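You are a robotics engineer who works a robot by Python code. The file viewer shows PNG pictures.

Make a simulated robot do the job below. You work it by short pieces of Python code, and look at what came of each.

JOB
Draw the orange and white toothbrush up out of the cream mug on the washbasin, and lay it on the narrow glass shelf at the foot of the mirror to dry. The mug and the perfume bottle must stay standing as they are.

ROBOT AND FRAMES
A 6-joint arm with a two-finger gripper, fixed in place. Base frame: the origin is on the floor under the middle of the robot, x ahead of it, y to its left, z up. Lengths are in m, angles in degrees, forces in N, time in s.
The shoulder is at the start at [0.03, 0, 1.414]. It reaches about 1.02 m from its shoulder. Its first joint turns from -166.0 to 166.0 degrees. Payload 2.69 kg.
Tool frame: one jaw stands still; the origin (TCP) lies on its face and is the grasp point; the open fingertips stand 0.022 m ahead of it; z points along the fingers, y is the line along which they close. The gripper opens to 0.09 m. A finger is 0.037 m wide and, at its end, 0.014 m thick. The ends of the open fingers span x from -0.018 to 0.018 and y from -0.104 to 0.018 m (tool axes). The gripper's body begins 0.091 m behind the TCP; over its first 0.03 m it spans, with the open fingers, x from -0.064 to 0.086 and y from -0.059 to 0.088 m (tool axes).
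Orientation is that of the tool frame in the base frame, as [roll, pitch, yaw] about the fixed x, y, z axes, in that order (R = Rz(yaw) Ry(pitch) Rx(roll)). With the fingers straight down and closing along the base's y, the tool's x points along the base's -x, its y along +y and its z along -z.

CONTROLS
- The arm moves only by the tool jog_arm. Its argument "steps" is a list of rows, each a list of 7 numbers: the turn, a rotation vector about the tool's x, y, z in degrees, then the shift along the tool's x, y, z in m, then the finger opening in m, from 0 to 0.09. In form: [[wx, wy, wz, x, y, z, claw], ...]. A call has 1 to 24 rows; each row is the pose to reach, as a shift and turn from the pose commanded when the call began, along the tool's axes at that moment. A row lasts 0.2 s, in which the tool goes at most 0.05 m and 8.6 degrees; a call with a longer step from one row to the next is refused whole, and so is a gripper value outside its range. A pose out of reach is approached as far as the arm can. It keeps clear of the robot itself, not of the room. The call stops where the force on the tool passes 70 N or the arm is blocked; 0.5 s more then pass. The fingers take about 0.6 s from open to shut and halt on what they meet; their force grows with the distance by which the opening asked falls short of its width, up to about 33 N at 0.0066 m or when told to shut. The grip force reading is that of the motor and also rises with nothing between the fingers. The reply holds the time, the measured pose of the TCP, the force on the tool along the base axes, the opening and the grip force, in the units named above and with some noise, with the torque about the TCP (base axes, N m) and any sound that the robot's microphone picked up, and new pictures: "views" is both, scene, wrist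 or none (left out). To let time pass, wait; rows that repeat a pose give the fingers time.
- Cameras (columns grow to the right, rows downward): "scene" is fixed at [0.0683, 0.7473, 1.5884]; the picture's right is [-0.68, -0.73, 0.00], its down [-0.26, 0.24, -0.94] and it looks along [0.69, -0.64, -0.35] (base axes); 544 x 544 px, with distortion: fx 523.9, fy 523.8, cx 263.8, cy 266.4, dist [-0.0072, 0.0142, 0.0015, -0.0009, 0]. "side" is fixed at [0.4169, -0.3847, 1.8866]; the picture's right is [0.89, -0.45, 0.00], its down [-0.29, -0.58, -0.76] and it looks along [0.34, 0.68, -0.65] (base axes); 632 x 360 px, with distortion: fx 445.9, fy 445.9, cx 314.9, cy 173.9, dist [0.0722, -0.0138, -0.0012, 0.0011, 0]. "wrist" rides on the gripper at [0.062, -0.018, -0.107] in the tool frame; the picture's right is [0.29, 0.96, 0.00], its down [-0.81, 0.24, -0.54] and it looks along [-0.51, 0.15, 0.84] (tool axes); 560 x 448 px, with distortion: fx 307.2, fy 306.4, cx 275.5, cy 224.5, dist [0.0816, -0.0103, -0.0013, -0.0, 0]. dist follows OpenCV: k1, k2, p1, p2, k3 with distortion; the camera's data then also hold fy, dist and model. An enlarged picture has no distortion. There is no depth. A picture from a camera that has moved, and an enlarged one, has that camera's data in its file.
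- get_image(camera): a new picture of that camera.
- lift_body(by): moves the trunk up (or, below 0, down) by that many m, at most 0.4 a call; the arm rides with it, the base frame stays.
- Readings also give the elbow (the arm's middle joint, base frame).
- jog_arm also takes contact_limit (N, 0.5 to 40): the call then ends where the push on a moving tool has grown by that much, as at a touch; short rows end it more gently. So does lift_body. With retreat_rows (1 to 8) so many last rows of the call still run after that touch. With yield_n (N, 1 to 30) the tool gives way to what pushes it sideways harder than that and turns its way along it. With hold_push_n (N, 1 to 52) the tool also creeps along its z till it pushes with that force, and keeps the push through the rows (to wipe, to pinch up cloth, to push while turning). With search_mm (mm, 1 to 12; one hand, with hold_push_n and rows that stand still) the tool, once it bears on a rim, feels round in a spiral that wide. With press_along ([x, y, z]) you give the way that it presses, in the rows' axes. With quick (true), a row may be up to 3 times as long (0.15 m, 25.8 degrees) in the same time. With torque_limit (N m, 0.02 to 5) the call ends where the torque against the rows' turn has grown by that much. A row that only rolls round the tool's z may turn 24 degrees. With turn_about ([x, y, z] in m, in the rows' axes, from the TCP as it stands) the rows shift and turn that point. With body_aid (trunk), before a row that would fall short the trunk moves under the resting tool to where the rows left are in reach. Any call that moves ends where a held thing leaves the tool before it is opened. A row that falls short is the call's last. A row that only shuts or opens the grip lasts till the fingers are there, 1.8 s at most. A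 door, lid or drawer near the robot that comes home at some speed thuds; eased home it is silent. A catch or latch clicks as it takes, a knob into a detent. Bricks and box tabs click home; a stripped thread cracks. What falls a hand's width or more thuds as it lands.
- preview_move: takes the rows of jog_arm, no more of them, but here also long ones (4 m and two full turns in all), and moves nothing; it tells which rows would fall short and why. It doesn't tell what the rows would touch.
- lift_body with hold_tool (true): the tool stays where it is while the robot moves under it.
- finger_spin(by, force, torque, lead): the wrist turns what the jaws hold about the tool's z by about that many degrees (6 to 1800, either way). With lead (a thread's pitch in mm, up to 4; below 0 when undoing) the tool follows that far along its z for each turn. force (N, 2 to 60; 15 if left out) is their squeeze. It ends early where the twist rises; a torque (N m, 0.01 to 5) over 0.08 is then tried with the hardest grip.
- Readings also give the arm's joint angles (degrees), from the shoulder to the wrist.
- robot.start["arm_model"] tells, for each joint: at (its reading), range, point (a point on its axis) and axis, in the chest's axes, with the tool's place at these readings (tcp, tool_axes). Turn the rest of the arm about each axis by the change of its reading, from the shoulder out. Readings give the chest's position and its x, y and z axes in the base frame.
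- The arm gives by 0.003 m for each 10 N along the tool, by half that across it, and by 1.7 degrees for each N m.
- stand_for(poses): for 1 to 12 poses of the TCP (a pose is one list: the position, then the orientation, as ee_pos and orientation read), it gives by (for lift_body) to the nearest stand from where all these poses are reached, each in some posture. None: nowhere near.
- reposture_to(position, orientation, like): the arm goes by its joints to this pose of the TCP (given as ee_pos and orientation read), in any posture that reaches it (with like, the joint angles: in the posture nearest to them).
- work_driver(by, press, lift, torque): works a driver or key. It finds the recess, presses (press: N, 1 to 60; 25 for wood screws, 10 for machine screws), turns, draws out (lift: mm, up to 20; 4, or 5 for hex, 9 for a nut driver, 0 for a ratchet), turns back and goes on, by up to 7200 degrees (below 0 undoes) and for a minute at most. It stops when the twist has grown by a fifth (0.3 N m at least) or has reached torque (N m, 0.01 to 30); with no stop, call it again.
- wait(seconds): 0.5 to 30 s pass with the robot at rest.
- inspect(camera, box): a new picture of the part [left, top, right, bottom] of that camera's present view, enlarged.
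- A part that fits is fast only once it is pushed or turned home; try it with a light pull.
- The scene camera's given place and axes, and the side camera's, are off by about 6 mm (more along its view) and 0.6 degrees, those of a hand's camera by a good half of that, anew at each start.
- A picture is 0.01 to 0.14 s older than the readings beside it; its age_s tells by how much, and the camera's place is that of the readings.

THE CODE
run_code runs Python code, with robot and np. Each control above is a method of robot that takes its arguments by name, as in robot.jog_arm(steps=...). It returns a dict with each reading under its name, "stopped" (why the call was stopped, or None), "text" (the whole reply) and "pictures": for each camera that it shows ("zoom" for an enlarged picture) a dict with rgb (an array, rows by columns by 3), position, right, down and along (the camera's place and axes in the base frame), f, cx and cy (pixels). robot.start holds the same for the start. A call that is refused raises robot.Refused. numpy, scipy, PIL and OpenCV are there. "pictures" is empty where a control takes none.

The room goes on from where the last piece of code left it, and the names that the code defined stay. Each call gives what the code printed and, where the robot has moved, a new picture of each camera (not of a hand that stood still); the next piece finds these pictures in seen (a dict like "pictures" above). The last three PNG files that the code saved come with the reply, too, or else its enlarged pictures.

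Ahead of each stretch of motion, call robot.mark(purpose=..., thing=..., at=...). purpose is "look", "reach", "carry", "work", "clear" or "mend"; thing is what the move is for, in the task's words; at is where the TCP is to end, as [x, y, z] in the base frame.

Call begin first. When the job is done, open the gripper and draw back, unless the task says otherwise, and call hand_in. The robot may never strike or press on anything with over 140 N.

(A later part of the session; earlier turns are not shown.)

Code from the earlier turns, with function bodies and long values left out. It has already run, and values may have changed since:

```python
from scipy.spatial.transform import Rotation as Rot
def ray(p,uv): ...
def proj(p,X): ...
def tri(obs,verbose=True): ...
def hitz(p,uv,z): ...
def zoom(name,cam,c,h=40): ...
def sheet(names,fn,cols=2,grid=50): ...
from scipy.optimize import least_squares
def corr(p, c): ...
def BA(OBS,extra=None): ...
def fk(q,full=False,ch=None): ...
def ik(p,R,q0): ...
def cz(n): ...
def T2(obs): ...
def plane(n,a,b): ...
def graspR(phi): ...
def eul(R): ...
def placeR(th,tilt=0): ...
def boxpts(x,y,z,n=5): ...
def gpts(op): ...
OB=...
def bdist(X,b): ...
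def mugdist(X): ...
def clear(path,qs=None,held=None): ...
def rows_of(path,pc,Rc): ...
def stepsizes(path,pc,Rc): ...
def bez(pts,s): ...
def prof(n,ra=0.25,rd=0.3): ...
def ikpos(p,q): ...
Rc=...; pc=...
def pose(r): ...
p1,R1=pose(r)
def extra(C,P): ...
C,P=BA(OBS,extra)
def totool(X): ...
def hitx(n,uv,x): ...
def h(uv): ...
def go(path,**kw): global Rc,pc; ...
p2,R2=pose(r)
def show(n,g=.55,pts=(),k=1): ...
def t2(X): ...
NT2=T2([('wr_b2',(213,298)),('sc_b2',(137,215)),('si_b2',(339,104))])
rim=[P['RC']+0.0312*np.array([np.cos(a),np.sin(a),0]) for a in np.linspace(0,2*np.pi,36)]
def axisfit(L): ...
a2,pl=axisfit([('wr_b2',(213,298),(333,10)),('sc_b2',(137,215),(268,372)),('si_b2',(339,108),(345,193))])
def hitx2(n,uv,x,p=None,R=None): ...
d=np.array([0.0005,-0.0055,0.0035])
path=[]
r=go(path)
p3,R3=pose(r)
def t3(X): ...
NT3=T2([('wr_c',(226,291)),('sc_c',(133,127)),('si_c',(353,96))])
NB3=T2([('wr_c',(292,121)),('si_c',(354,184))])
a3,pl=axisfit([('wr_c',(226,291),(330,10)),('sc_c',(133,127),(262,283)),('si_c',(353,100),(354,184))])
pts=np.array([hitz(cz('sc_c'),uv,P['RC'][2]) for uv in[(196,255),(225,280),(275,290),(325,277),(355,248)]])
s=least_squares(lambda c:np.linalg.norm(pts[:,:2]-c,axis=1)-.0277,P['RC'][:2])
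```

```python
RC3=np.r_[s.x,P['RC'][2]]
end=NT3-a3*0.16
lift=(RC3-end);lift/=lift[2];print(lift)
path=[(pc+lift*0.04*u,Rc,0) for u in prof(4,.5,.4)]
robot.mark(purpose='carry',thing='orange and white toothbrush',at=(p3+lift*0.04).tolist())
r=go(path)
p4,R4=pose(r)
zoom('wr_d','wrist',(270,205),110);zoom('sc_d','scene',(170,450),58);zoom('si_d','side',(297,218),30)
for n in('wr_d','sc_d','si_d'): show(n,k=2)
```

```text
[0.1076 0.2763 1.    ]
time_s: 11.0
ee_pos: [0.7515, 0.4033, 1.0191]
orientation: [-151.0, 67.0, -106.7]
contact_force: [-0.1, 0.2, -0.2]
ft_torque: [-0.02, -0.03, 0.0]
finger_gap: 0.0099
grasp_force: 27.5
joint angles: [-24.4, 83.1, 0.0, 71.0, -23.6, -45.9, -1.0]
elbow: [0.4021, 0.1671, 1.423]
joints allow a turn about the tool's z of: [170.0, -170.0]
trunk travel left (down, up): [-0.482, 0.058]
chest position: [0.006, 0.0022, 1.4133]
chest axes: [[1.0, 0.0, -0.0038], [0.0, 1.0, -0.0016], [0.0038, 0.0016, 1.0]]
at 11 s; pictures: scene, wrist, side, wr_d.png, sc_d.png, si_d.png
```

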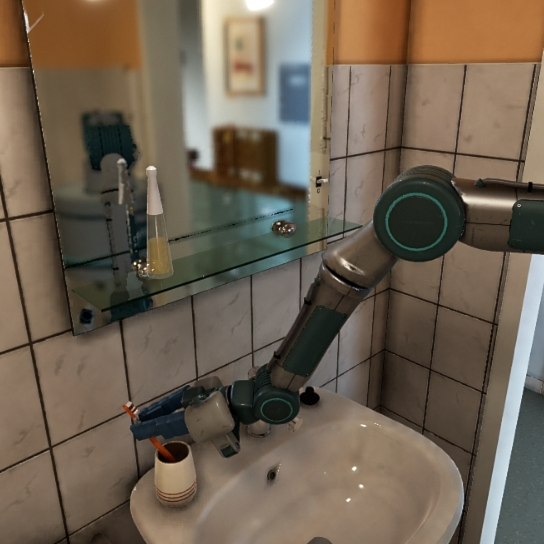

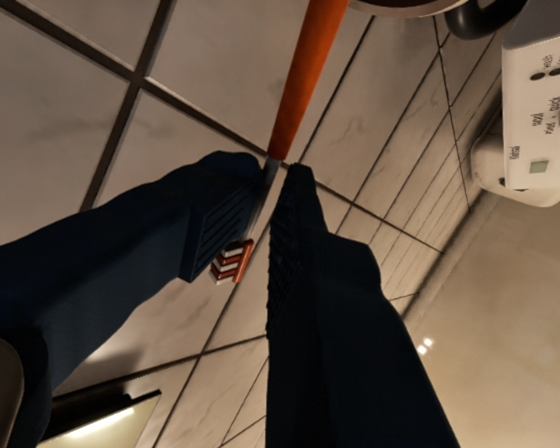

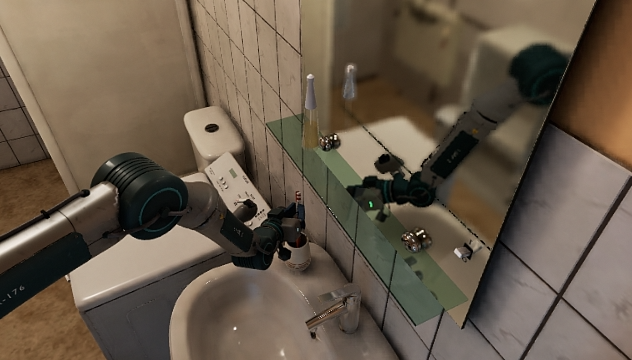

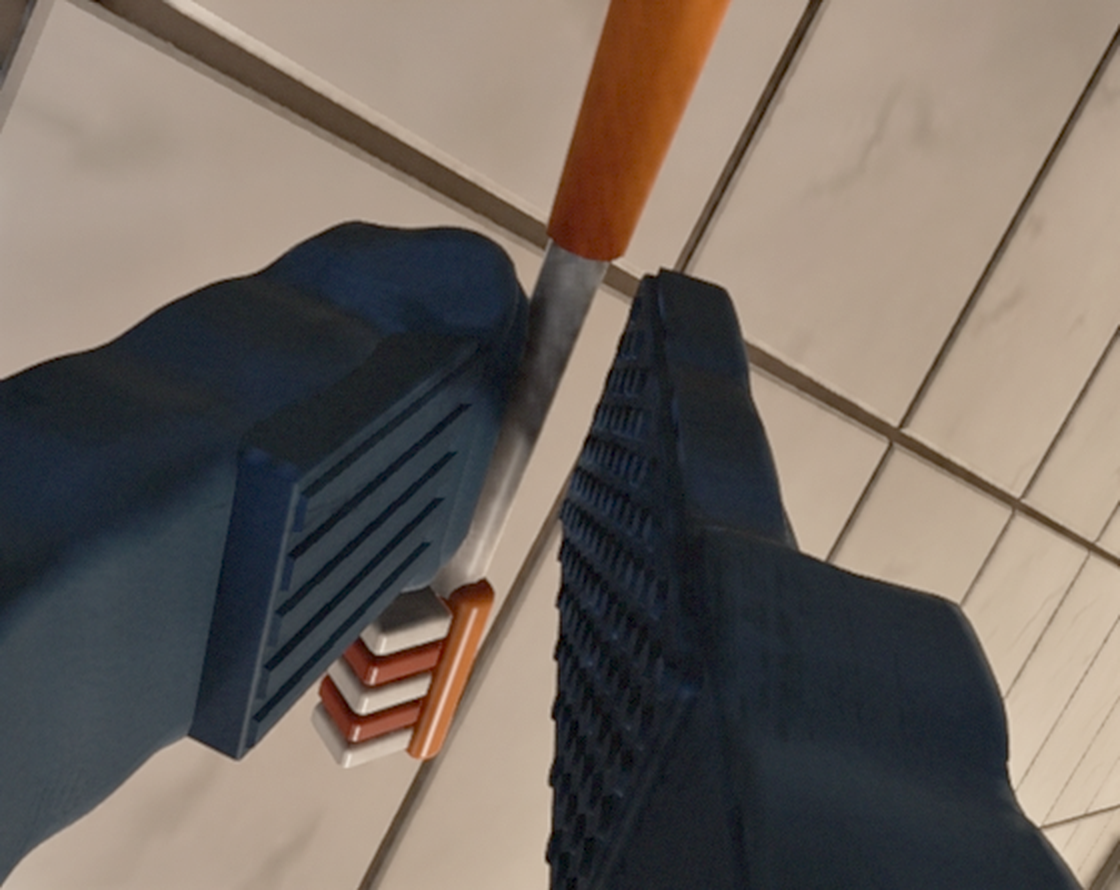

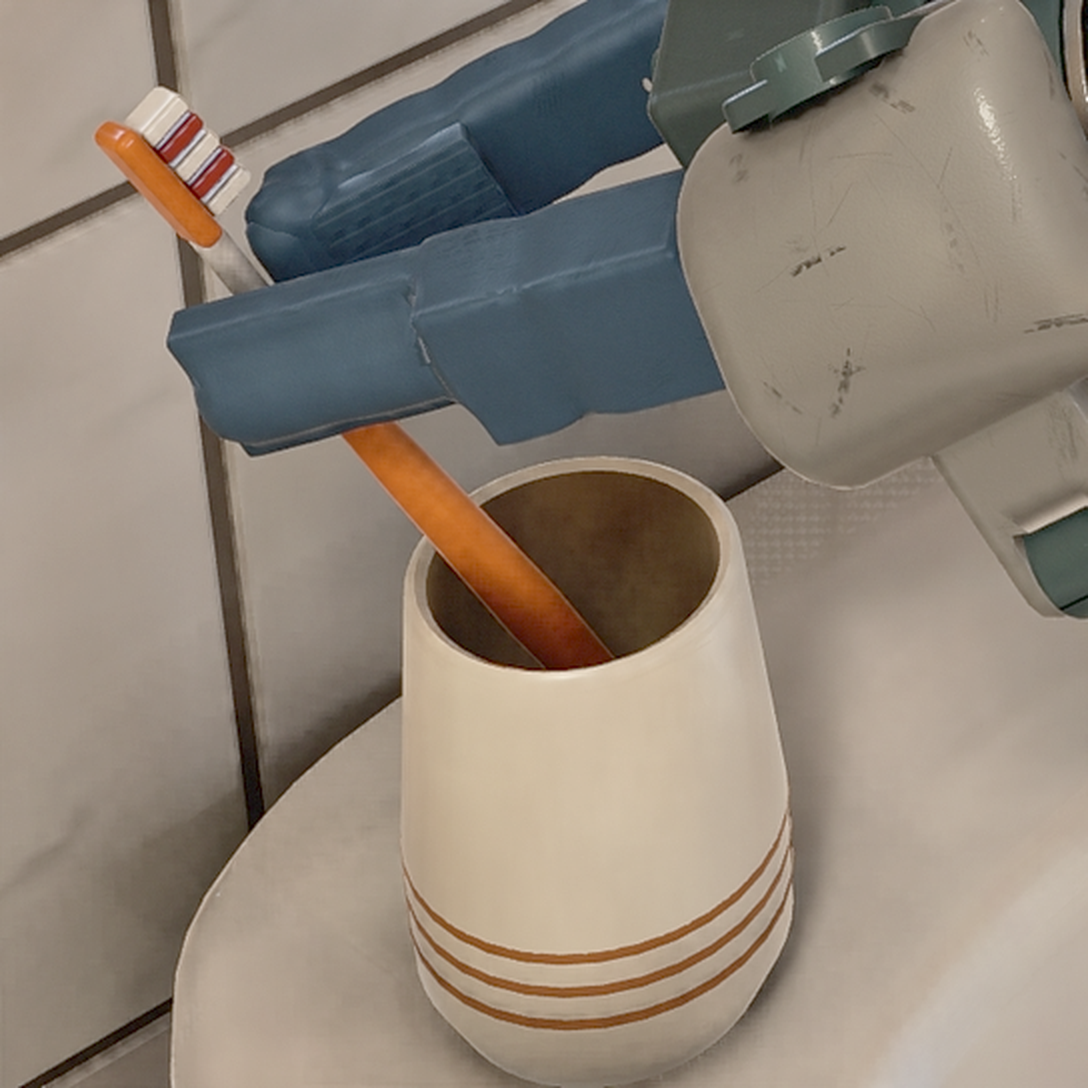

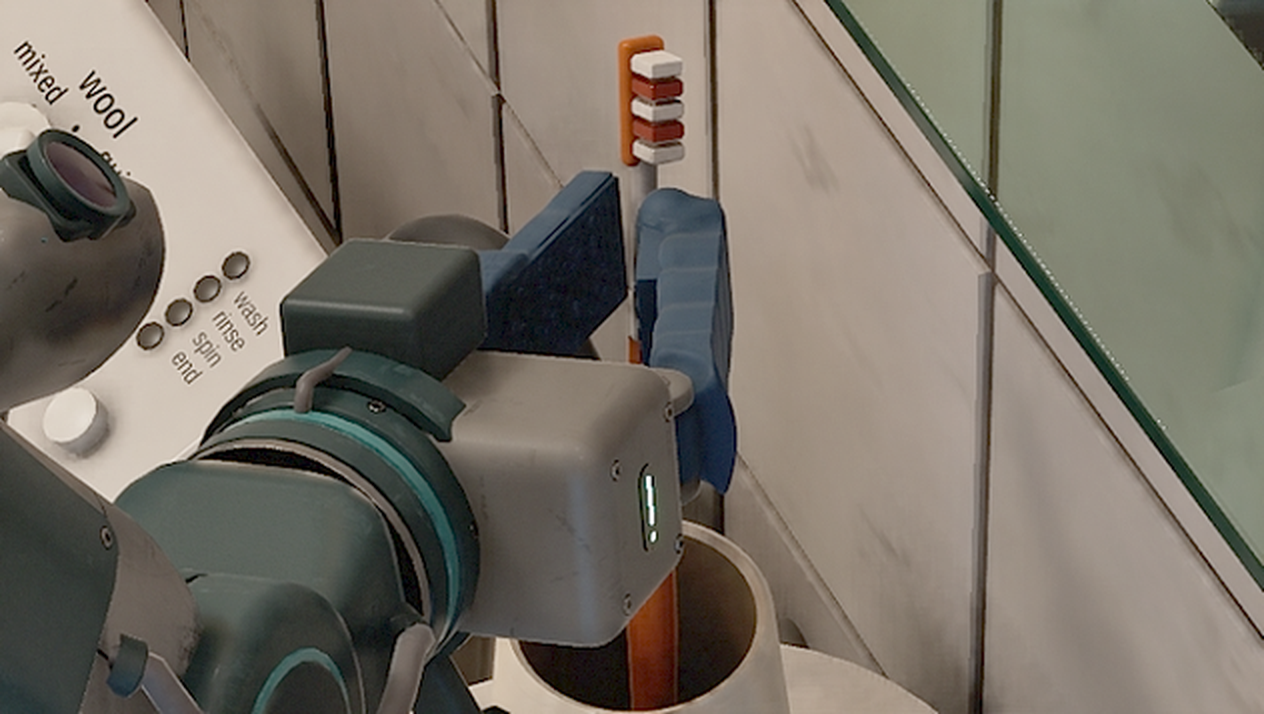

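```python
from scipy.interpolate import BSpline
def t4(X): return R4.T@(X-p4)
NT4=T2([('wr_d',h((452,583))),('sc_d',h((208,238))),('si_d',h((644,158)))])
a4,pl=axisfit([('wr_d',h((452,583)),h((668,5))),('sc_d',h((208,238)),h((572,660))),('si_d',h((644,165)),h((654,700)))])
nt=t4(NT4);ah=-R4.T@a4;print(nt,ah)
bt=t4(T2([('sc_d',h((172,98))),('si_d',h((666,72)))]))-nt;bt-=ah*(bt@ah);print('bristles',bt)
held=np.array([nt+ah*L for L in np.linspace(-.033,.175,15)])
def place_pose(th,tilt,neck,nt,ah):
    # brush axis (to the handle) along -y, tilted down; tool z leaning th toward the mirror
    t=np.radians(tilt);A=np.array([0,-np.cos(t),-np.sin(t)]);dn=np.array([0,np.sin(t),-np.cos(t)])
    Zw=dn*np.cos(np.radians(th))+np.array([1,0,0])*np.sin(np.radians(th))
    zt=np.array([0,0,1.]);zt-=ah*(zt@ah);zt/=np.linalg.norm(zt)
    R=np.array([A,Zw,np.cross(A,Zw)]).T@np.array([ah,zt,np.cross(ah,zt)])
    return np.array(neck)-R@(nt+ah*0.021),R
pp,Rp=place_pose(20,6.5,[0.763,0.19,1.2763+0.021],nt,ah)
ppl=pp+[0,0,0.028]
q4=np.array(r['joint angles']);q4m,e=ik(p4,R4,q4);qpl,e=ik(ppl,Rp,[-16,45,0,73,-8,42,-69]);print(q4,q4m,qpl,ppl)
cp=np.array([p4,p4+lift*.05,p4+lift*.085,p4+lift*.125+[-.015,-.005,0],[.63,.34,1.20],[.615,.25,1.33],[.70,.195,1.385],ppl+[-.004,0,.03],ppl])
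k=3;kn=np.r_[[0]*k,np.linspace(0,1,len(cp)-k+1),[1]*k];sp=BSpline(kn,cp,k)
uu=np.linspace(0,1,800);XX=sp(uu);LL=np.r_[0,np.cumsum(np.linalg.norm(np.diff(XX,axis=0),axis=1))];print(LL[-1])
path=[];qs=[];q=q4m.copy();Ls=prof(24,.25,.3)*LL[-1];L0=0.075
for L in Ls:
    p=sp(np.interp(L,LL,uu))
    if L<=L0: q,e=ik(p,R4,q);R=R4;qa=q.copy()
    else:
        u=np.clip((L-L0)/(LL[-1]-L0-.01),0,1);u=.5*u+.5*u*u*(3-2*u)
        q=q.copy();q[4:]=qa[4:]*(1-u)+qpl[4:]*u
        j4=q[4]*(1-np.sin(np.pi*u)**2*0.7);q[6]+=(q[4]-j4)*np.cos(np.radians(q[5]));q[4]=j4
        q=ikpos(p,q);R=fk(q)[1]
    path.append((p,R,0));qs.append(q)
for (p,R,_),q,st in zip(path,qs,stepsizes(path,p4,R4)): print(p,q.round(0),st.round(3),'end',p+R@held[-1],round(mugdist(p+held@R.T).min(),3))
print(clear(path,qs,held));print(clear([(pp,Rp,.03)]))
print(robot.preview_move(steps=rows_of(path,p4,R4))['text'])
```

```text
[0.771  0.4135 1.0378] res mm [np.float64(0.8), np.float64(1.3), np.float64(0.9)]
sv [1.4967 0.8716 0.0087]
[-0.0232 -0.0105  0.0136] [ 0.9944  0.0329 -0.1   ]
[0.7773 0.4135 1.0635] res mm [np.float64(0.2), np.float64(0.2)]
bristles [-0.0004 -0.0084 -0.0067]
[-24.4  83.1   0.   71.  -23.6 -45.9  -1. ] [-24.3557  83.7614   0.      69.5974 -24.074  -45.0542  -0.405 ] [-11.965   42.3393   0.      74.7454  11.3974  41.2218 -86.9436] [0.75   0.1854 1.332 ]
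0.5929054002402273
[0.7519 0.4044 1.023 ] [-24.  83.   0.  70. -24. -45.  -0.] [0.004 0.   ] end [0.7356 0.3422 0.8864] 0.0
[0.7531 0.4075 1.0343] [-25.  82.   0.  71. -24. -44.  -0.] [0.012 0.   ] end [0.7369 0.3454 0.8977] 0.0
[0.755  0.4125 1.0523] [-25.  80.   0.  72. -24. -44.   0.] [0.019 0.   ] end [0.7388 0.3503 0.9157] 0.0
[0.7572 0.4188 1.0758] [-25.  77.   0.  73. -24. -42.   1.] [0.024 0.   ] end [0.741  0.3567 0.9392] 0.0
[0.7578 0.4257 1.1034] [-26.  74.   0.  75. -23. -41.  -1.] [0.028 1.358] end [0.7443 0.3614 0.9675] 0.018
[0.748  0.4259 1.1315] [-27.  69.   0.  80. -22. -38.  -4.] [0.03  3.936] end [0.7347 0.3524 1.0003] 0.051
[0.7271 0.4132 1.15  ] [-28.  63.   0.  87. -19. -34. -10.] [0.031 5.742] end [0.7105 0.3275 1.0269] 0.079
[0.7051 0.3969 1.1641] [-28.  58.   0.  93. -15. -29. -16.] [0.031 6.429] end [0.6856 0.2982 1.0516] 0.114
[0.684  0.3792 1.178 ] [-29.  53.   0.  98. -11. -24. -23.] [0.031 6.638] end [0.6628 0.2684 1.0778] 0.156
[0.6647 0.3607 1.1934] [-29.  48.   0. 101.  -8. -18. -30.] [0.031 6.494] end [0.6433 0.2393 1.1064] 0.2
[0.6483 0.3416 1.2112] [-28.  44.   0. 104.  -5. -12. -37.] [0.031 6.029] end [0.628  0.2118 1.1369] 0.24
[0.6362 0.3225 1.232 ] [-28.  40.   0. 106.  -3.  -6. -43.] [0.031 5.35 ] end [0.6181 0.1864 1.1692] 0.276
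[0.6286 0.3035 1.2551] [-27.  36.   0. 107.  -2.   0. -48.] [0.031 4.687] end [0.6135 0.1629 1.2023] 0.308
[0.6256 0.2848 1.2794] [-26.  33.   0. 107.  -1.   7. -53.] [0.031 4.109] end [0.6138 0.1409 1.2353] 0.338
[0.6278 0.2663 1.3039] [-24.  30.   0. 105.  -0.  13. -58.] [0.031 3.55 ] end [0.6195 0.1201 1.2672] 0.365
[0.6361 0.248  1.3273] [-22.  28.   0. 103.   1.  19. -63.] [0.031 2.929] end [0.6313 0.1004 1.2963] 0.388
[0.6514 0.2306 1.3474] [-20.  28.   0.  99.   3.  25. -68.] [0.031 2.318] end [0.6501 0.0821 1.3202] 0.406
[0.6727 0.2148 1.3624] [-17.  29.   0.  94.   6.  30. -74.] [0.03  1.872] end [0.6748 0.066  1.3371] 0.42
[0.6971 0.2019 1.37  ] [-15.  32.   0.  88.   8.  34. -79.] [0.029 1.59 ] end [0.7026 0.0531 1.3453] 0.428
[0.7207 0.1926 1.3686] [-14.  35.   0.  83.  10.  37. -83.] [0.025 1.424] end [0.7293 0.044  1.344 ] 0.427
[0.7383 0.1875 1.3582] [-13.  38.   0.  78.  11.  39. -85.] [0.021 1.449] end [0.7494 0.039  1.3337] 0.417
[0.7468 0.1858 1.3448] [-12.  41.   0.  76.  11.  41. -87.] [0.016 1.457] end [0.7597 0.0374 1.3205] 0.404
[0.7495 0.1854 1.3353] [-12.  42.   0.  75.  11.  41. -87.] [0.01  0.626] end [0.7626 0.037  1.3111] 0.395
[0.75   0.1854 1.332 ] [-12.  42.   0.  75.  11.  41. -87.] [0.003 0.19 ] end [0.763  0.037  1.3079] 0.392
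{'shelf': (0.019, 6), 'mirror': (0.0386, 23), 'wall': (0.0418, 4), 'tap': (0.069, 0), 'basin': (0.1143, 0), 'perfume': (0.0454, 6), 'knobR': (0.1123, 23), 'mug': (0.0511, 0), 'h_shelf': (0.0289, 23), 'h_mirror': (0.0468, 5), 'h_wall': (0.0445, 3), 'h_tap': (0.116, 9), 'h_basin': (0.0314, 0), 'h_perfume': (0.0609, 19), 'h_knobR': (0.0221, 23)}
{'shelf': (0.0, 0), 'mirror': (0.0132, 0), 'wall': (0.0262, 0), 'tap': (0.2449, 0), 'basin': (0.4191, 0), 'perfume': (0.0908, 0), 'knobR': (0.0885, 0), 'mug': (0.3531, 0)}
every row is in reach
at 11 s; pictures: scene, wrist, side
```

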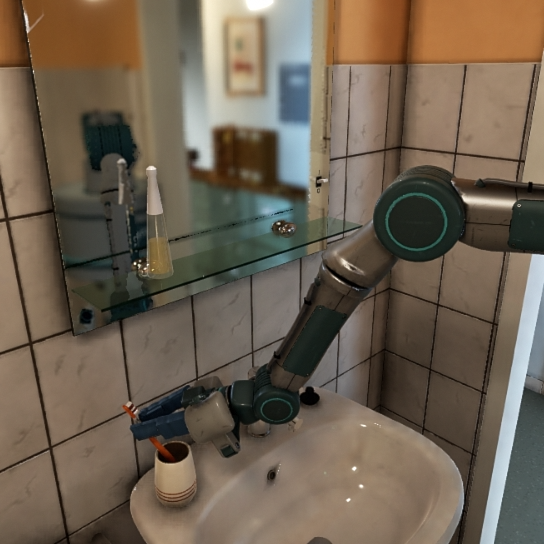

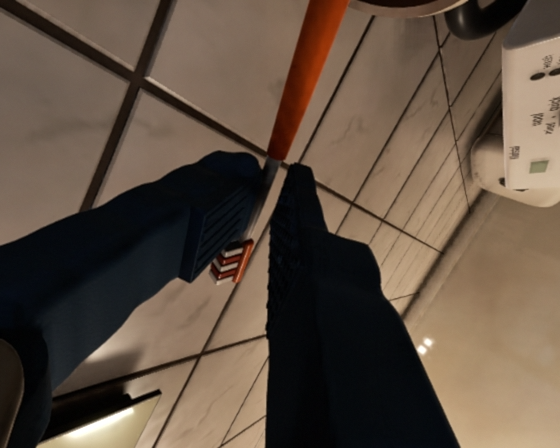

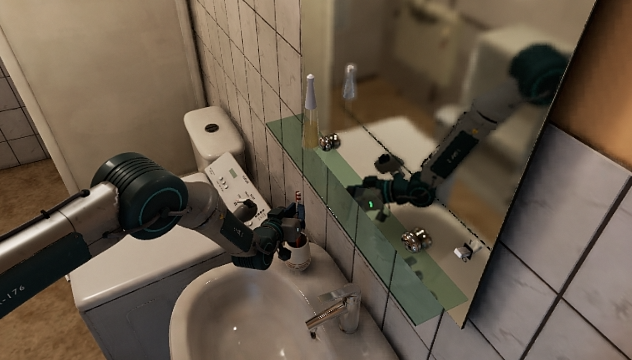

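```python
def tooltri(L):
    A=np.zeros((3,3));b=np.zeros(3)
    for n,uv,p,R in L:
        o,d=ray(cz(n),uv);o=R.T@(o-p);d=R.T@d;M=np.eye(3)-np.outer(d,d);A+=M;b+=M@o
    return np.linalg.solve(A,b)
for a,b in[((672,385),(450,312)),((897,325),(283,310)),((900,500),(340,245)),((665,560),(475,250)),((930,530),(78,180))]:
    print(tooltri([('sc_mf',h(a),p1,R1),('si_d',h(b),p4,R4)]))
_g=gpts
def gpts(op): return np.vstack([_g(op),boxpts((-.066,-.03),(-.028,.015),(-.135,-.089))])
OB['shelf']=([.716,-.131,1.269],[.82,.469,1.2765]);OB['mirror']=([.817,-.14,1.195],[.85,.476,2.1])
pp,Rp=place_pose(22,6.5,[0.760,0.195,1.2763+0.021],nt,ah)
ppl=pp+[0,0,0.028];qpl,e=ik(ppl,Rp,qpl)
cp=np.array([p4,p4+lift*.04,p4+lift*.072,p4+lift*.10+[-.018,-.005,0],[.625,.35,1.16],[.605,.26,1.32],[.69,.20,1.385],ppl+[-.004,0,.03],ppl])
sp=BSpline(kn,cp,3);XX=sp(uu);LL=np.r_[0,np.cumsum(np.linalg.norm(np.diff(XX,axis=0),axis=1))]
path=[];qs=[];q=q4m.copy();Ls=prof(24,.33,.3)*LL[-1];L0=0.08
for L in Ls:
    p=sp(np.interp(L,LL,uu))
    if L<=L0: q,e=ik(p,R4,q);R=R4;qa=q.copy()
    else:
        u=np.clip((L-L0)/(LL[-1]-L0-.01),0,1);u=.5*u+.5*u*u*(3-2*u)
        q=q.copy();q[4:]=qa[4:]*(1-u)+qpl[4:]*u
        j4=q[4]*(1-np.sin(np.pi*u)**2*0.7);q[6]+=(q[4]-j4)*np.cos(np.radians(q[5]));q[4]=j4
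        q=ikpos(p,q);R=fk(q)[1]
    path.append((p,R,0));qs.append(q)
for (p,R,_),q,st in zip(path,qs,stepsizes(path,p4,R4)): print(p,q.round(0),st.round(3),'end',p+R@held[-1],round(mugdist(p+held@R.T).min(),3))
print(clear(path,qs,held));print(clear([(pp,Rp,.025)]))
```

```text
[-0.0371 -0.0144 -0.0933]
[-0.0546  0.0018 -0.1347]
[-0.0485  0.0079 -0.1193]
[-0.0326 -0.0044 -0.0792]
[-0.077   0.0462 -0.1429]
[0.7518 0.4041 1.0221] [-24.  83.   0.  70. -24. -45.  -0.] [0.003 0.   ] end [0.7356 0.342  0.8855] 0.0
[0.7528 0.4066 1.0311] [-25.  82.   0.  71. -24. -45.  -0.] [0.009 0.   ] end [0.7365 0.3445 0.8945] 0.0
[0.7543 0.4106 1.0456] [-25.  81.   0.  72. -24. -44.  -0.] [0.015 0.   ] end [0.738  0.3485 0.909 ] 0.0
[0.756  0.4159 1.0652] [-25.  78.   0.  73. -24. -43.   0.] [0.02 0.  ] end [0.7398 0.3538 0.9286] 0.0
[0.7557 0.4217 1.0893] [-26.  75.   0.  75. -24. -42.   1.] [0.025 0.   ] end [0.7394 0.3596 0.9527] 0.003
[0.7415 0.4201 1.1123] [-26.  70.   0.  80. -23. -40.  -2.] [0.027 2.8  ] end [0.7239 0.3515 0.979 ] 0.03
[0.7173 0.4074 1.1259] [-27.  65.   0.  88. -21. -37.  -6.] [0.031 5.47 ] end [0.6956 0.3272 0.9999] 0.056
[0.6925 0.3917 1.1379] [-28.  60.   0.  94. -17. -32. -12.] [0.032 6.319] end [0.6677 0.2984 1.0219] 0.097
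[0.6696 0.3746 1.1519] [-28.  55.   0. 100. -14. -27. -19.] [0.032 6.657] end [0.6434 0.2685 1.0478] 0.142
[0.6499 0.3568 1.1694] [-29.  50.   0. 104. -10. -22. -26.] [0.032 6.586] end [0.624  0.2393 1.0782] 0.186
[0.6348 0.3389 1.191 ] [-29.  45.   0. 107.  -6. -16. -34.] [0.032 6.079] end [0.6109 0.2122 1.1125] 0.227
[0.6248 0.3215 1.2156] [-28.  40.   0. 109.  -3. -10. -41.] [0.032 5.37 ] end [0.6039 0.1878 1.1487] 0.264
[0.6191 0.3044 1.2419] [-27.  36.   0. 109.  -2.  -4. -46.] [0.032 4.719] end [0.602  0.1657 1.185 ] 0.298
[0.6175 0.2876 1.2688] [-26.  33.   0. 109.  -1.   3. -51.] [0.032 4.179] end [0.6045 0.1451 1.2208] 0.329
[0.6204 0.2706 1.2956] [-25.  30.   0. 108.  -1.   9. -56.] [0.032 3.684] end [0.6115 0.1254 1.2553] 0.358
[0.629  0.2534 1.3209] [-23.  28.   0. 105.   1.  15. -61.] [0.032 3.123] end [0.624  0.1064 1.287 ] 0.383
[0.6441 0.2363 1.343 ] [-21.  28.   0. 102.   3.  21. -67.] [0.032 2.508] end [0.6428 0.0882 1.3137] 0.403
[0.6653 0.2203 1.3597] [-18.  28.   0.  97.   5.  26. -73.] [0.031 1.978] end [0.6677 0.0718 1.3332] 0.418
[0.6903 0.2071 1.3685] [-16.  31.   0.  91.   7.  30. -78.] [0.03  1.618] end [0.696  0.0584 1.3432] 0.427
[0.7149 0.1978 1.3677] [-14.  34.   0.  86.   9.  33. -82.] [0.026 1.435] end [0.7236 0.0492 1.343 ] 0.426
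[0.7337 0.1927 1.3579] [-13.  37.   0.  81.  10.  36. -84.] [0.022 1.421] end [0.7449 0.0442 1.3336] 0.417
[0.7432 0.1908 1.3447] [-13.  40.   0.  79.  11.  37. -86.] [0.016 1.426] end [0.7563 0.0424 1.3208] 0.404
[0.7462 0.1905 1.335 ] [-13.  41.   0.  78.  11.  38. -86.] [0.01  0.649] end [0.7595 0.042  1.3112] 0.394
[0.7468 0.1905 1.3315] [-13.  41.   0.  78.  11.  38. -86.] [0.003 0.198] end [0.76   0.042  1.3079] 0.391
{'shelf': (0.0248, 23), 'mirror': (0.046, 23), 'wall': (0.0433, 3), 'tap': (0.0685, 0), 'basin': (0.1135, 0), 'perfume': (0.0687, 6), 'knobR': (0.116, 23), 'mug': (0.0509, 0), 'h_shelf': (0.0314, 23), 'h_mirror': (0.057, 23), 'h_wall': (0.0457, 3), 'h_tap': (0.1019, 9), 'h_basin': (0.0305, 0), 'h_perfume': (0.0574, 19), 'h_knobR': (0.026, 23)}
{'shelf': (0.0, 0), 'mirror': (0.0228, 0), 'wall': (0.0338, 0), 'tap': (0.2447, 0), 'basin': (0.4183, 0), 'perfume': (0.0745, 0), 'knobR': (0.093, 0), 'mug': (0.3506, 0)}
at 11 s; pictures: none, as the robot has not moved
```

```python
print(clear(path[:18],qs[:18],held)['shelf'])
rows=rows_of(path,p4,R4)
pv=robot.preview_move(steps=rows)['text'];print(pv)
if 'every row is in reach' in pv:
    robot.mark(purpose='carry',thing='orange and white toothbrush',at=ppl.tolist())
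    r=robot.jog_arm(steps=rows);print(r['text'],r['stopped'])
    p5,R5=pose(r);print(p5-ppl,np.degrees(Rot.from_matrix(Rp.T@R5).as_rotvec()))
    cpt=p5+R5@(nt+ah*.06)
    zoom('wr_e','wrist',(290,150),150)
    zoom('sc_e','scene',proj(corr(robot.start['pictures']['scene'],C[0]),cpt),60)
    zoom('si_e','side',proj(corr(robot.start['pictures']['side'],C[1]),cpt),50)
    for n in('wr_e','sc_e','si_e'): show(n,.65,pts=[p5+R5@(nt+ah*L) for L in(0,.042,.16)],k=2)
```

```text
(0.041, 7)
every row is in reach
time_s: 16.4
ee_pos: [0.7487, 0.1905, 1.3332]
orientation: [-157.2, 10.8, -86.0]
contact_force: [-0.2, -0.1, -0.4]
ft_torque: [-0.01, 0.01, -0.04]
finger_gap: 0.0095
grasp_force: 27.0
joint angles: [-12.9, 40.3, 0.0, 78.5, 10.6, 37.1, -86.1]
elbow: [0.3151, 0.0651, 1.6963]
joints allow a turn about the tool's z of: [260.0, -80.0]
trunk travel left (down, up): [-0.482, 0.058]
chest position: [0.0051, 0.0006, 1.4125]
chest axes: [[1.0, 0.0, -0.0037], [0.0, 1.0, -0.0008], [0.0037, 0.0008, 1.0]] None
[0.0019 0.     0.0017] [ 0.092   0.2574 -0.1311]
at 16 s; pictures: scene, wrist, side, wr_e.png, sc_e.png, si_e.png
```

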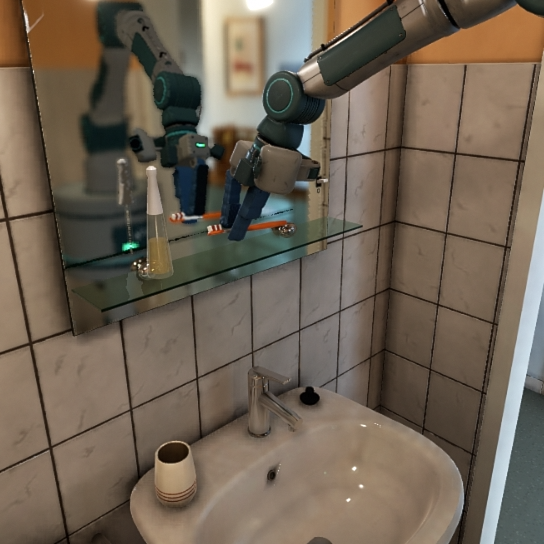

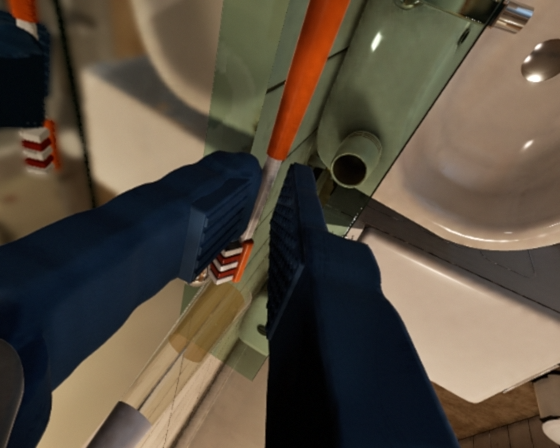

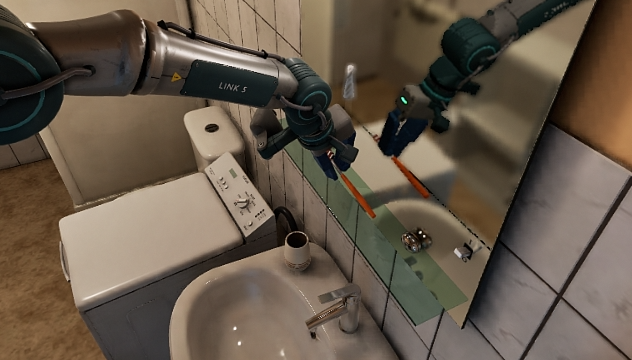

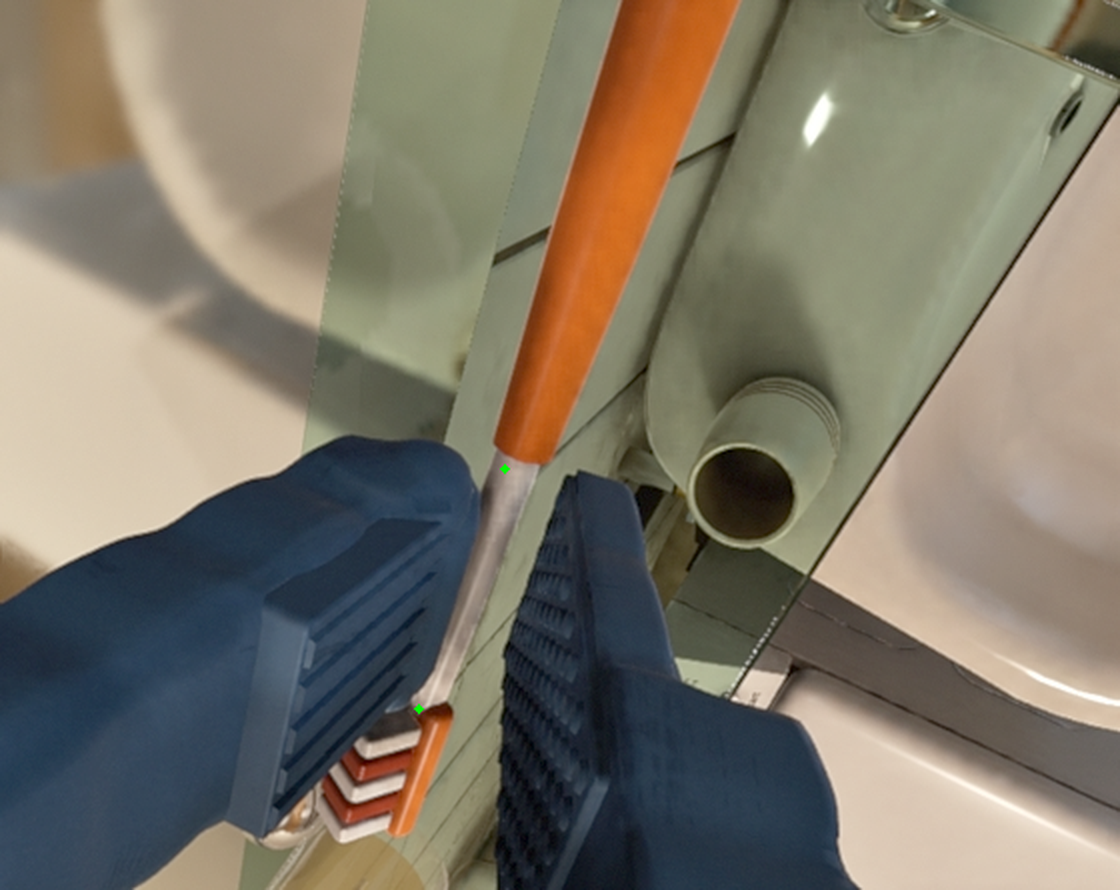

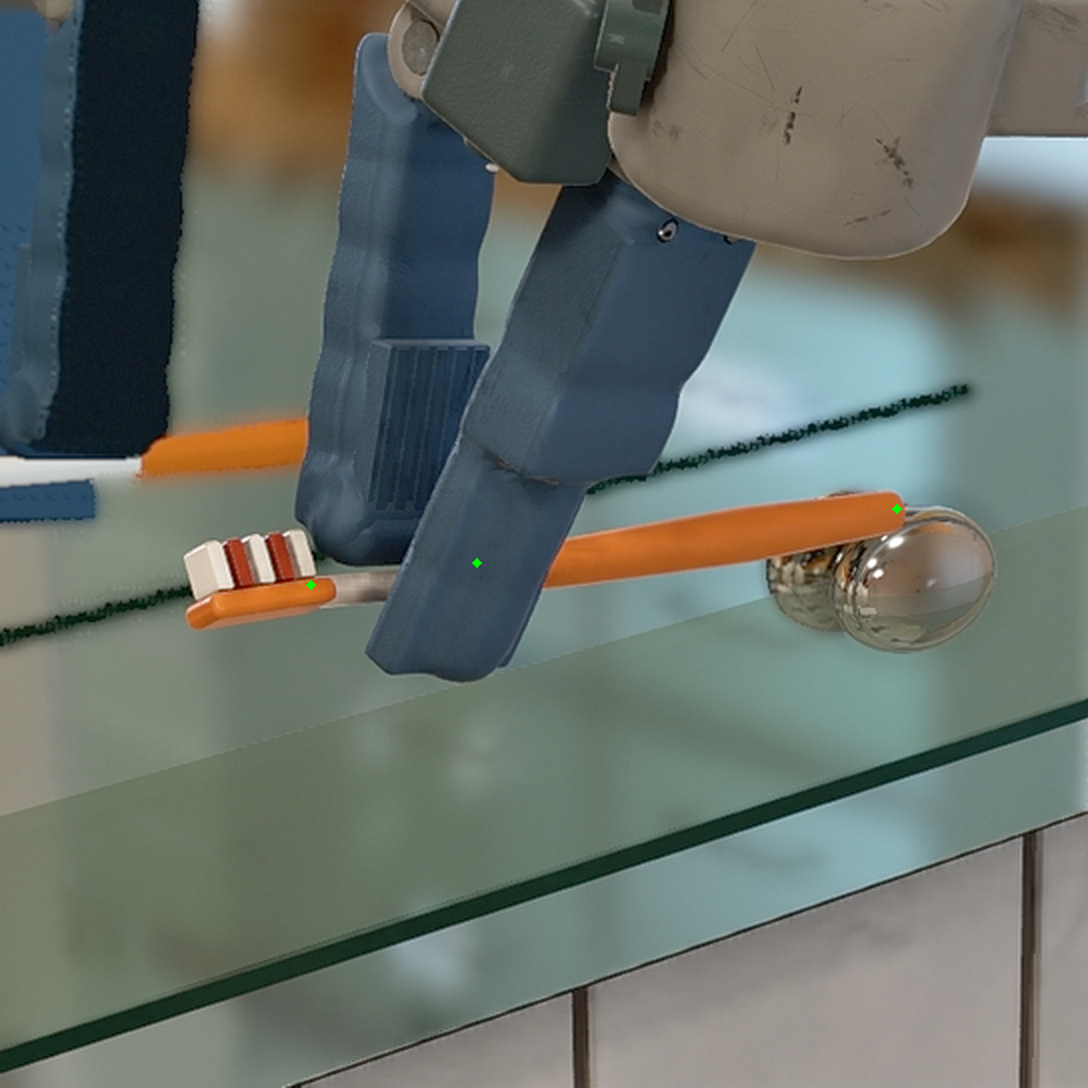

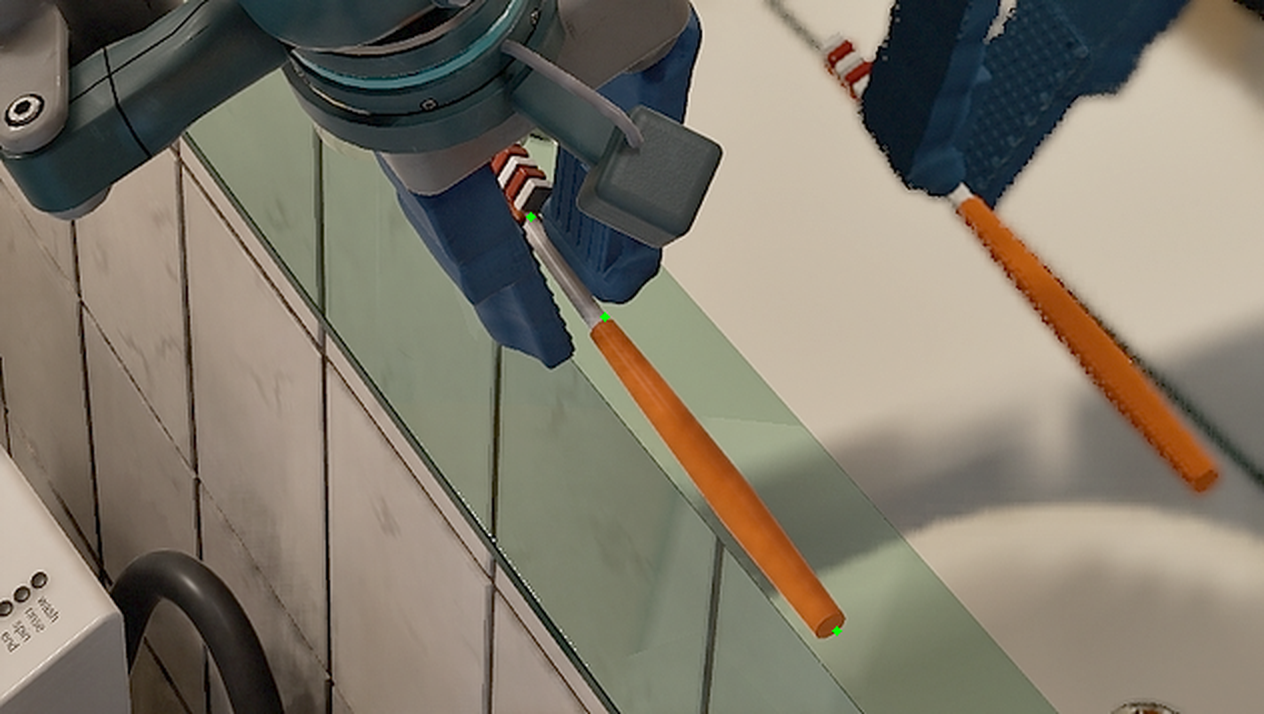

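```python
E5=T2([('sc_e',h((900,509))),('si_e',h((830,626)))])
N5=T2([('sc_e',h((325,588))),('si_e',h((531,219))),('wr_e',h((430,703)))])
F5=T2([('sc_e',h((505,666))),('si_e',h((574,355))),('wr_e',h((570,476)))])
print(R5.T@(E5-p5),R5.T@(N5-p5),R5.T@(F5-p5))
for v in([.015,0,.022],[.015,.007,.022],[.018,.014,.022],[-.015,.007,.022]): print(v,p5+R5@v)
# shelf front edge, seen by the wrist camera, against the scene camera
n1,o1=plane('wr_e',h((1105,118)),h((735,690)));n2,o2=plane('sc_e',h((2,1051)),h((1085,701)));n3,o3=plane('si_e',h((190,130)),h((616,712)))
for (na,oa) in((n1,o1),(n3,o3)): print(np.linalg.solve(np.array([na,n2,[0,1,0]]),[na@oa,n2@o2,.16]))
n1,o1=plane('wr_e',h((367,2)),h((303,450)));n2,o2=plane('sc_e',h((2,816)),h((1085,507)))
print(np.linalg.solve(np.array([n1,n2,[0,1,0]]),[n1@o1,n2@o2,.16]))
```

```text
[0.7605 0.0579 1.3125] res mm [np.float64(0.4), np.float64(0.4)]
[0.7606 0.2141 1.329 ] res mm [np.float64(0.8), np.float64(1.1), np.float64(0.3)]
[0.755  0.1783 1.3085] res mm [np.float64(4.5), np.float64(1.5), np.float64(3.0)]
[ 0.1347 -0.0041 -0.0033] [-0.0215 -0.0092  0.013 ] [0.017  0.0035 0.0223]
[0.015, 0, 0.022] [0.758  0.1802 1.3105]
[0.015, 0.007, 0.022] [0.7515 0.1802 1.3078]
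[0.018, 0.014, 0.022] [0.7452 0.1774 1.3046]
[-0.015, 0.007, 0.022] [0.7494 0.2096 1.3134]
[0.7192 0.16   1.2755]
[0.718  0.16   1.2761]
[0.8195 0.16   1.276 ]
at 16 s; pictures: none, as the robot has not moved
```

```python
dz=-0.029;path=[]
for u in prof(8,.15,.6):
    path.append((p5+np.array([0,0,dz])*u,Rot.from_euler('x',1.1*min(1,u*1.3),degrees=True).as_matrix()@R5,0))
print(path[-1][0]+path[-1][1]@(R5.T@(E5-p5)))
robot.mark(purpose='carry',thing='orange and white toothbrush',at=path[-1][0].tolist())
r=robot.jog_arm(steps=rows_of(path,p5,R5),contact_limit=2.5);print(r['text'],r['stopped'])
p6,R6=pose(r)
cpt=p6+R6@(nt+ah*.06)
csc=proj(corr(robot.start['pictures']['scene'],C[0]),cpt);csi=proj(corr(robot.start['pictures']['side'],C[1]),cpt)
zoom('wr_f','wrist',(290,150),150);zoom('sc_f','scene',csc,60);zoom('si_f','side',csi,50)
for n in('wr_f','sc_f','si_f'): show(n,.65,pts=[p6+R6@(R5.T@(X-p5)) for X in(E5,N5)],k=2)
print([p6+R6@(R5.T@(X-p5)) for X in(E5,N5,F5)])
```

```text
[0.7605 0.0583 1.281 ]
time_s: 18.3
ee_pos: [0.7481, 0.1909, 1.3045]
orientation: [-157.2, 11.8, -85.8]
contact_force: [0.3, 0.1, 1.4]
ft_torque: [-0.16, -0.03, 0.0]
finger_gap: 0.0095
grasp_force: 26.8
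joint angles: [-12.5, 42.1, 0.0, 80.1, 13.5, 33.9, -89.0]
elbow: [0.3223, 0.0647, 1.6895]
joints allow a turn about the tool's z of: [260.0, -80.0]
trunk travel left (down, up): [-0.482, 0.058]
chest position: [0.005, 0.0008, 1.4125]
chest axes: [[1.0, 0.0, -0.0037], [0.0, 1.0, -0.0009], [0.0037, 0.0009, 1.0]] None
[array([0.7603, 0.0587, 1.2815]), array([0.7599, 0.2146, 1.3007]), array([0.7544, 0.1792, 1.2795])]
at 18 s; pictures: scene, wrist, side, wr_f.png, sc_f.png, si_f.png
```

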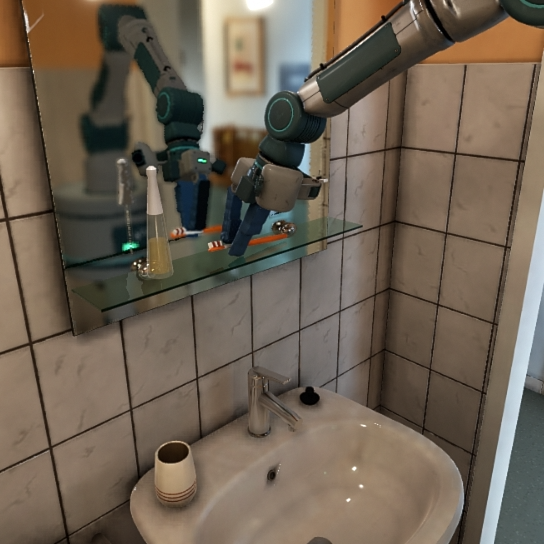

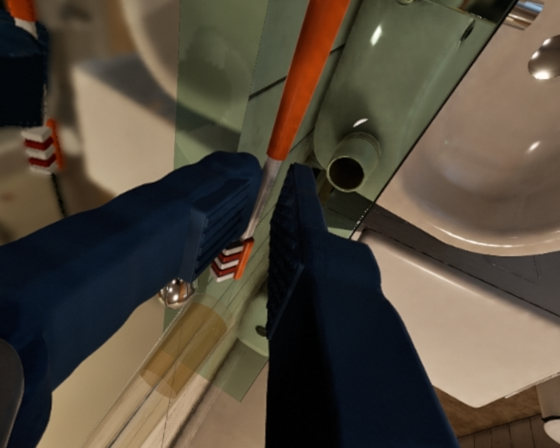

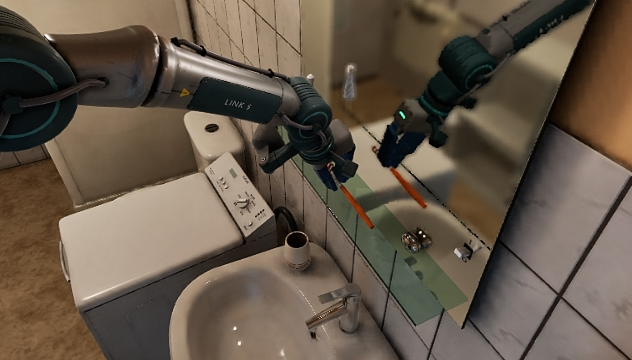

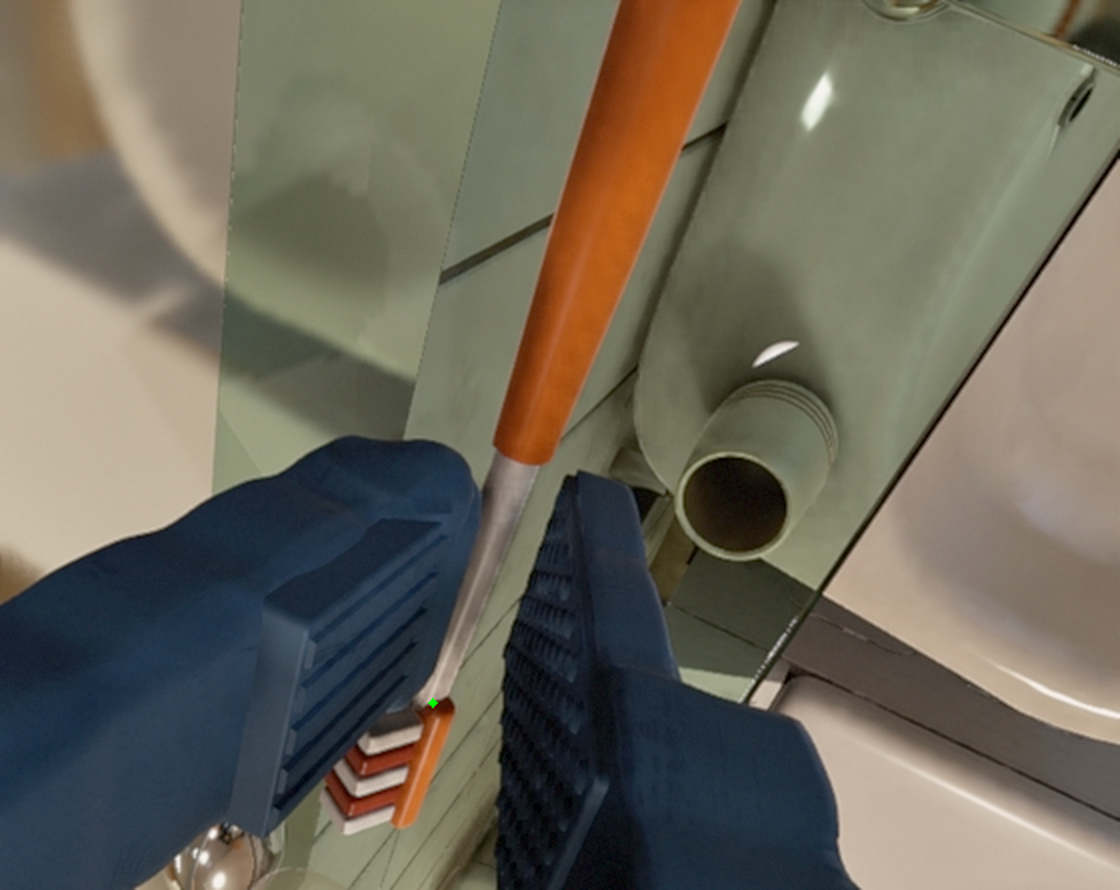

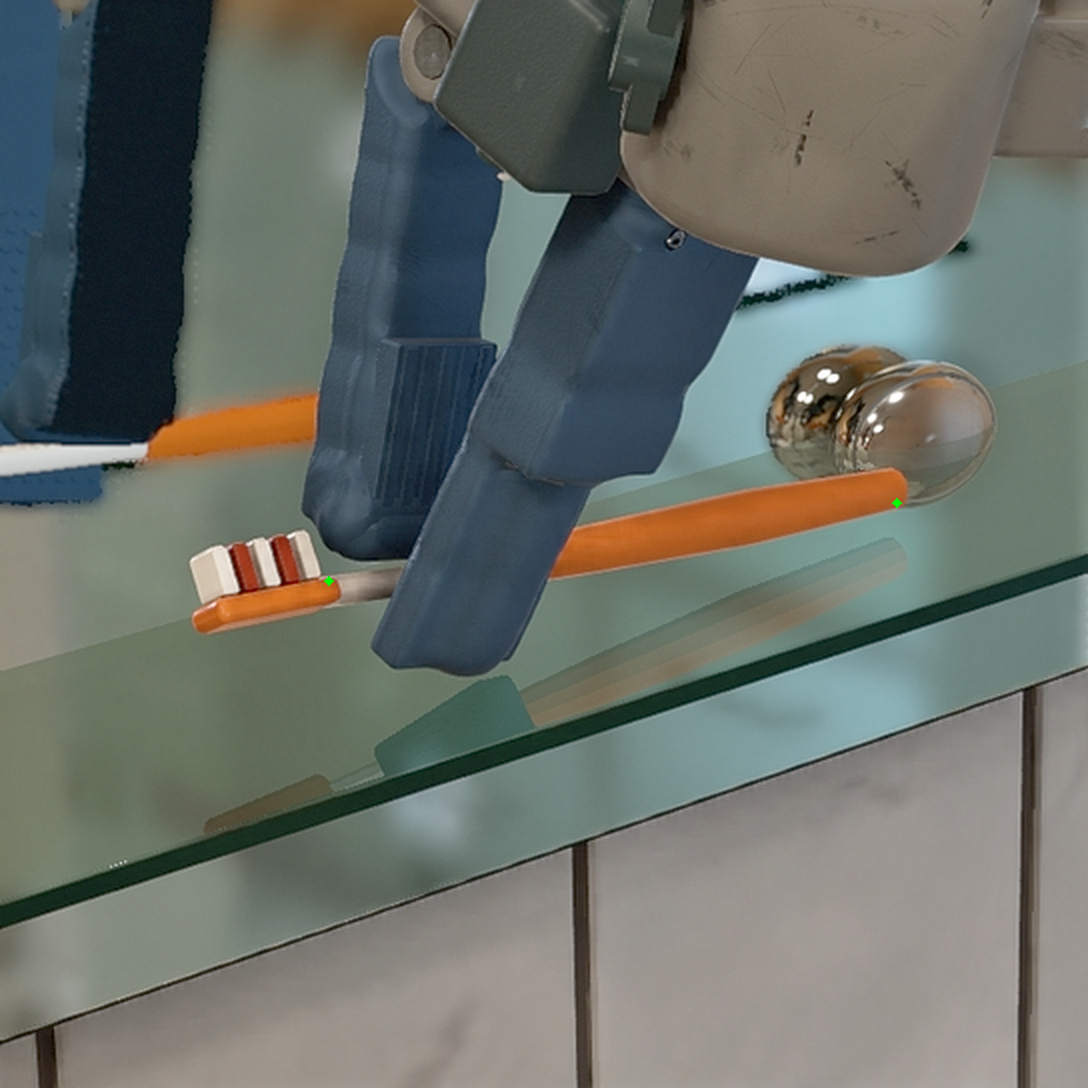

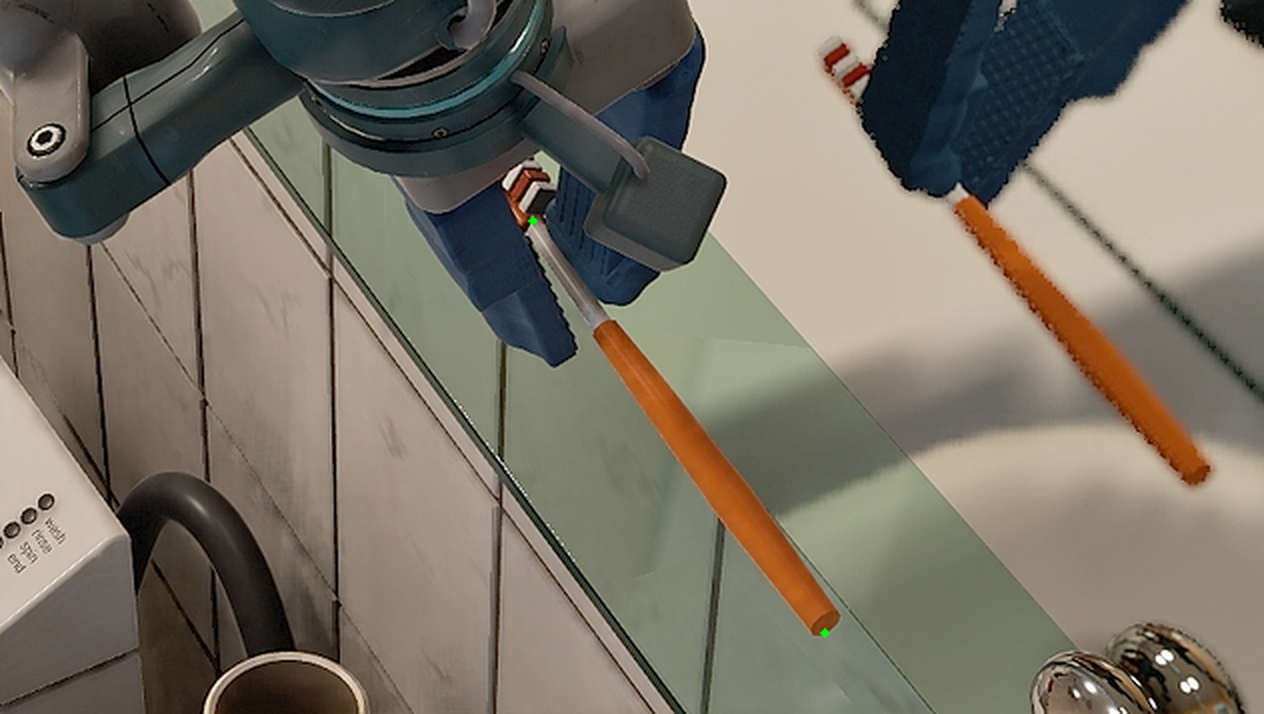

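```python
robot.mark(purpose='clear',thing='orange and white toothbrush',at=p6.tolist())
r=robot.jog_arm(steps=[[0,0,0,0,0,0,o] for o in(.013,.017,.022)]);print(r['text'],r['stopped'])
p7,R7=pose(r)
zoom('wr_g','wrist',(290,170),170);zoom('sc_g','scene',csc,60);zoom('si_g','side',csi,50)
for n in('wr_g','sc_g','si_g'): show(n,.65,k=2)
```

```text
time_s: 19.8
ee_pos: [0.7482, 0.1913, 1.304]
orientation: [-157.6, 12.0, -85.8]
contact_force: [-0.7, 0.7, -0.3]
mean force: [-0.04, 0.01, 0.23]
ft_torque: [0.02, 0.0, 0.02]
finger_gap: 0.0228
grasp_force: 0.1
joint angles: [-12.4, 42.2, 0.0, 79.9, 13.9, 34.2, -89.1]
elbow: [0.3263, 0.0634, 1.6869]
joints allow a turn about the tool's z of: [260.0, -80.0]
trunk travel left (down, up): [-0.482, 0.058]
chest position: [0.0051, 0.0006, 1.4125]
chest axes: [[1.0, 0.0, -0.0037], [0.0, 1.0, -0.0008], [0.0037, 0.0008, 1.0]] None
at 20 s; pictures: scene, wrist, side, wr_g.png, sc_g.png, si_g.png
```

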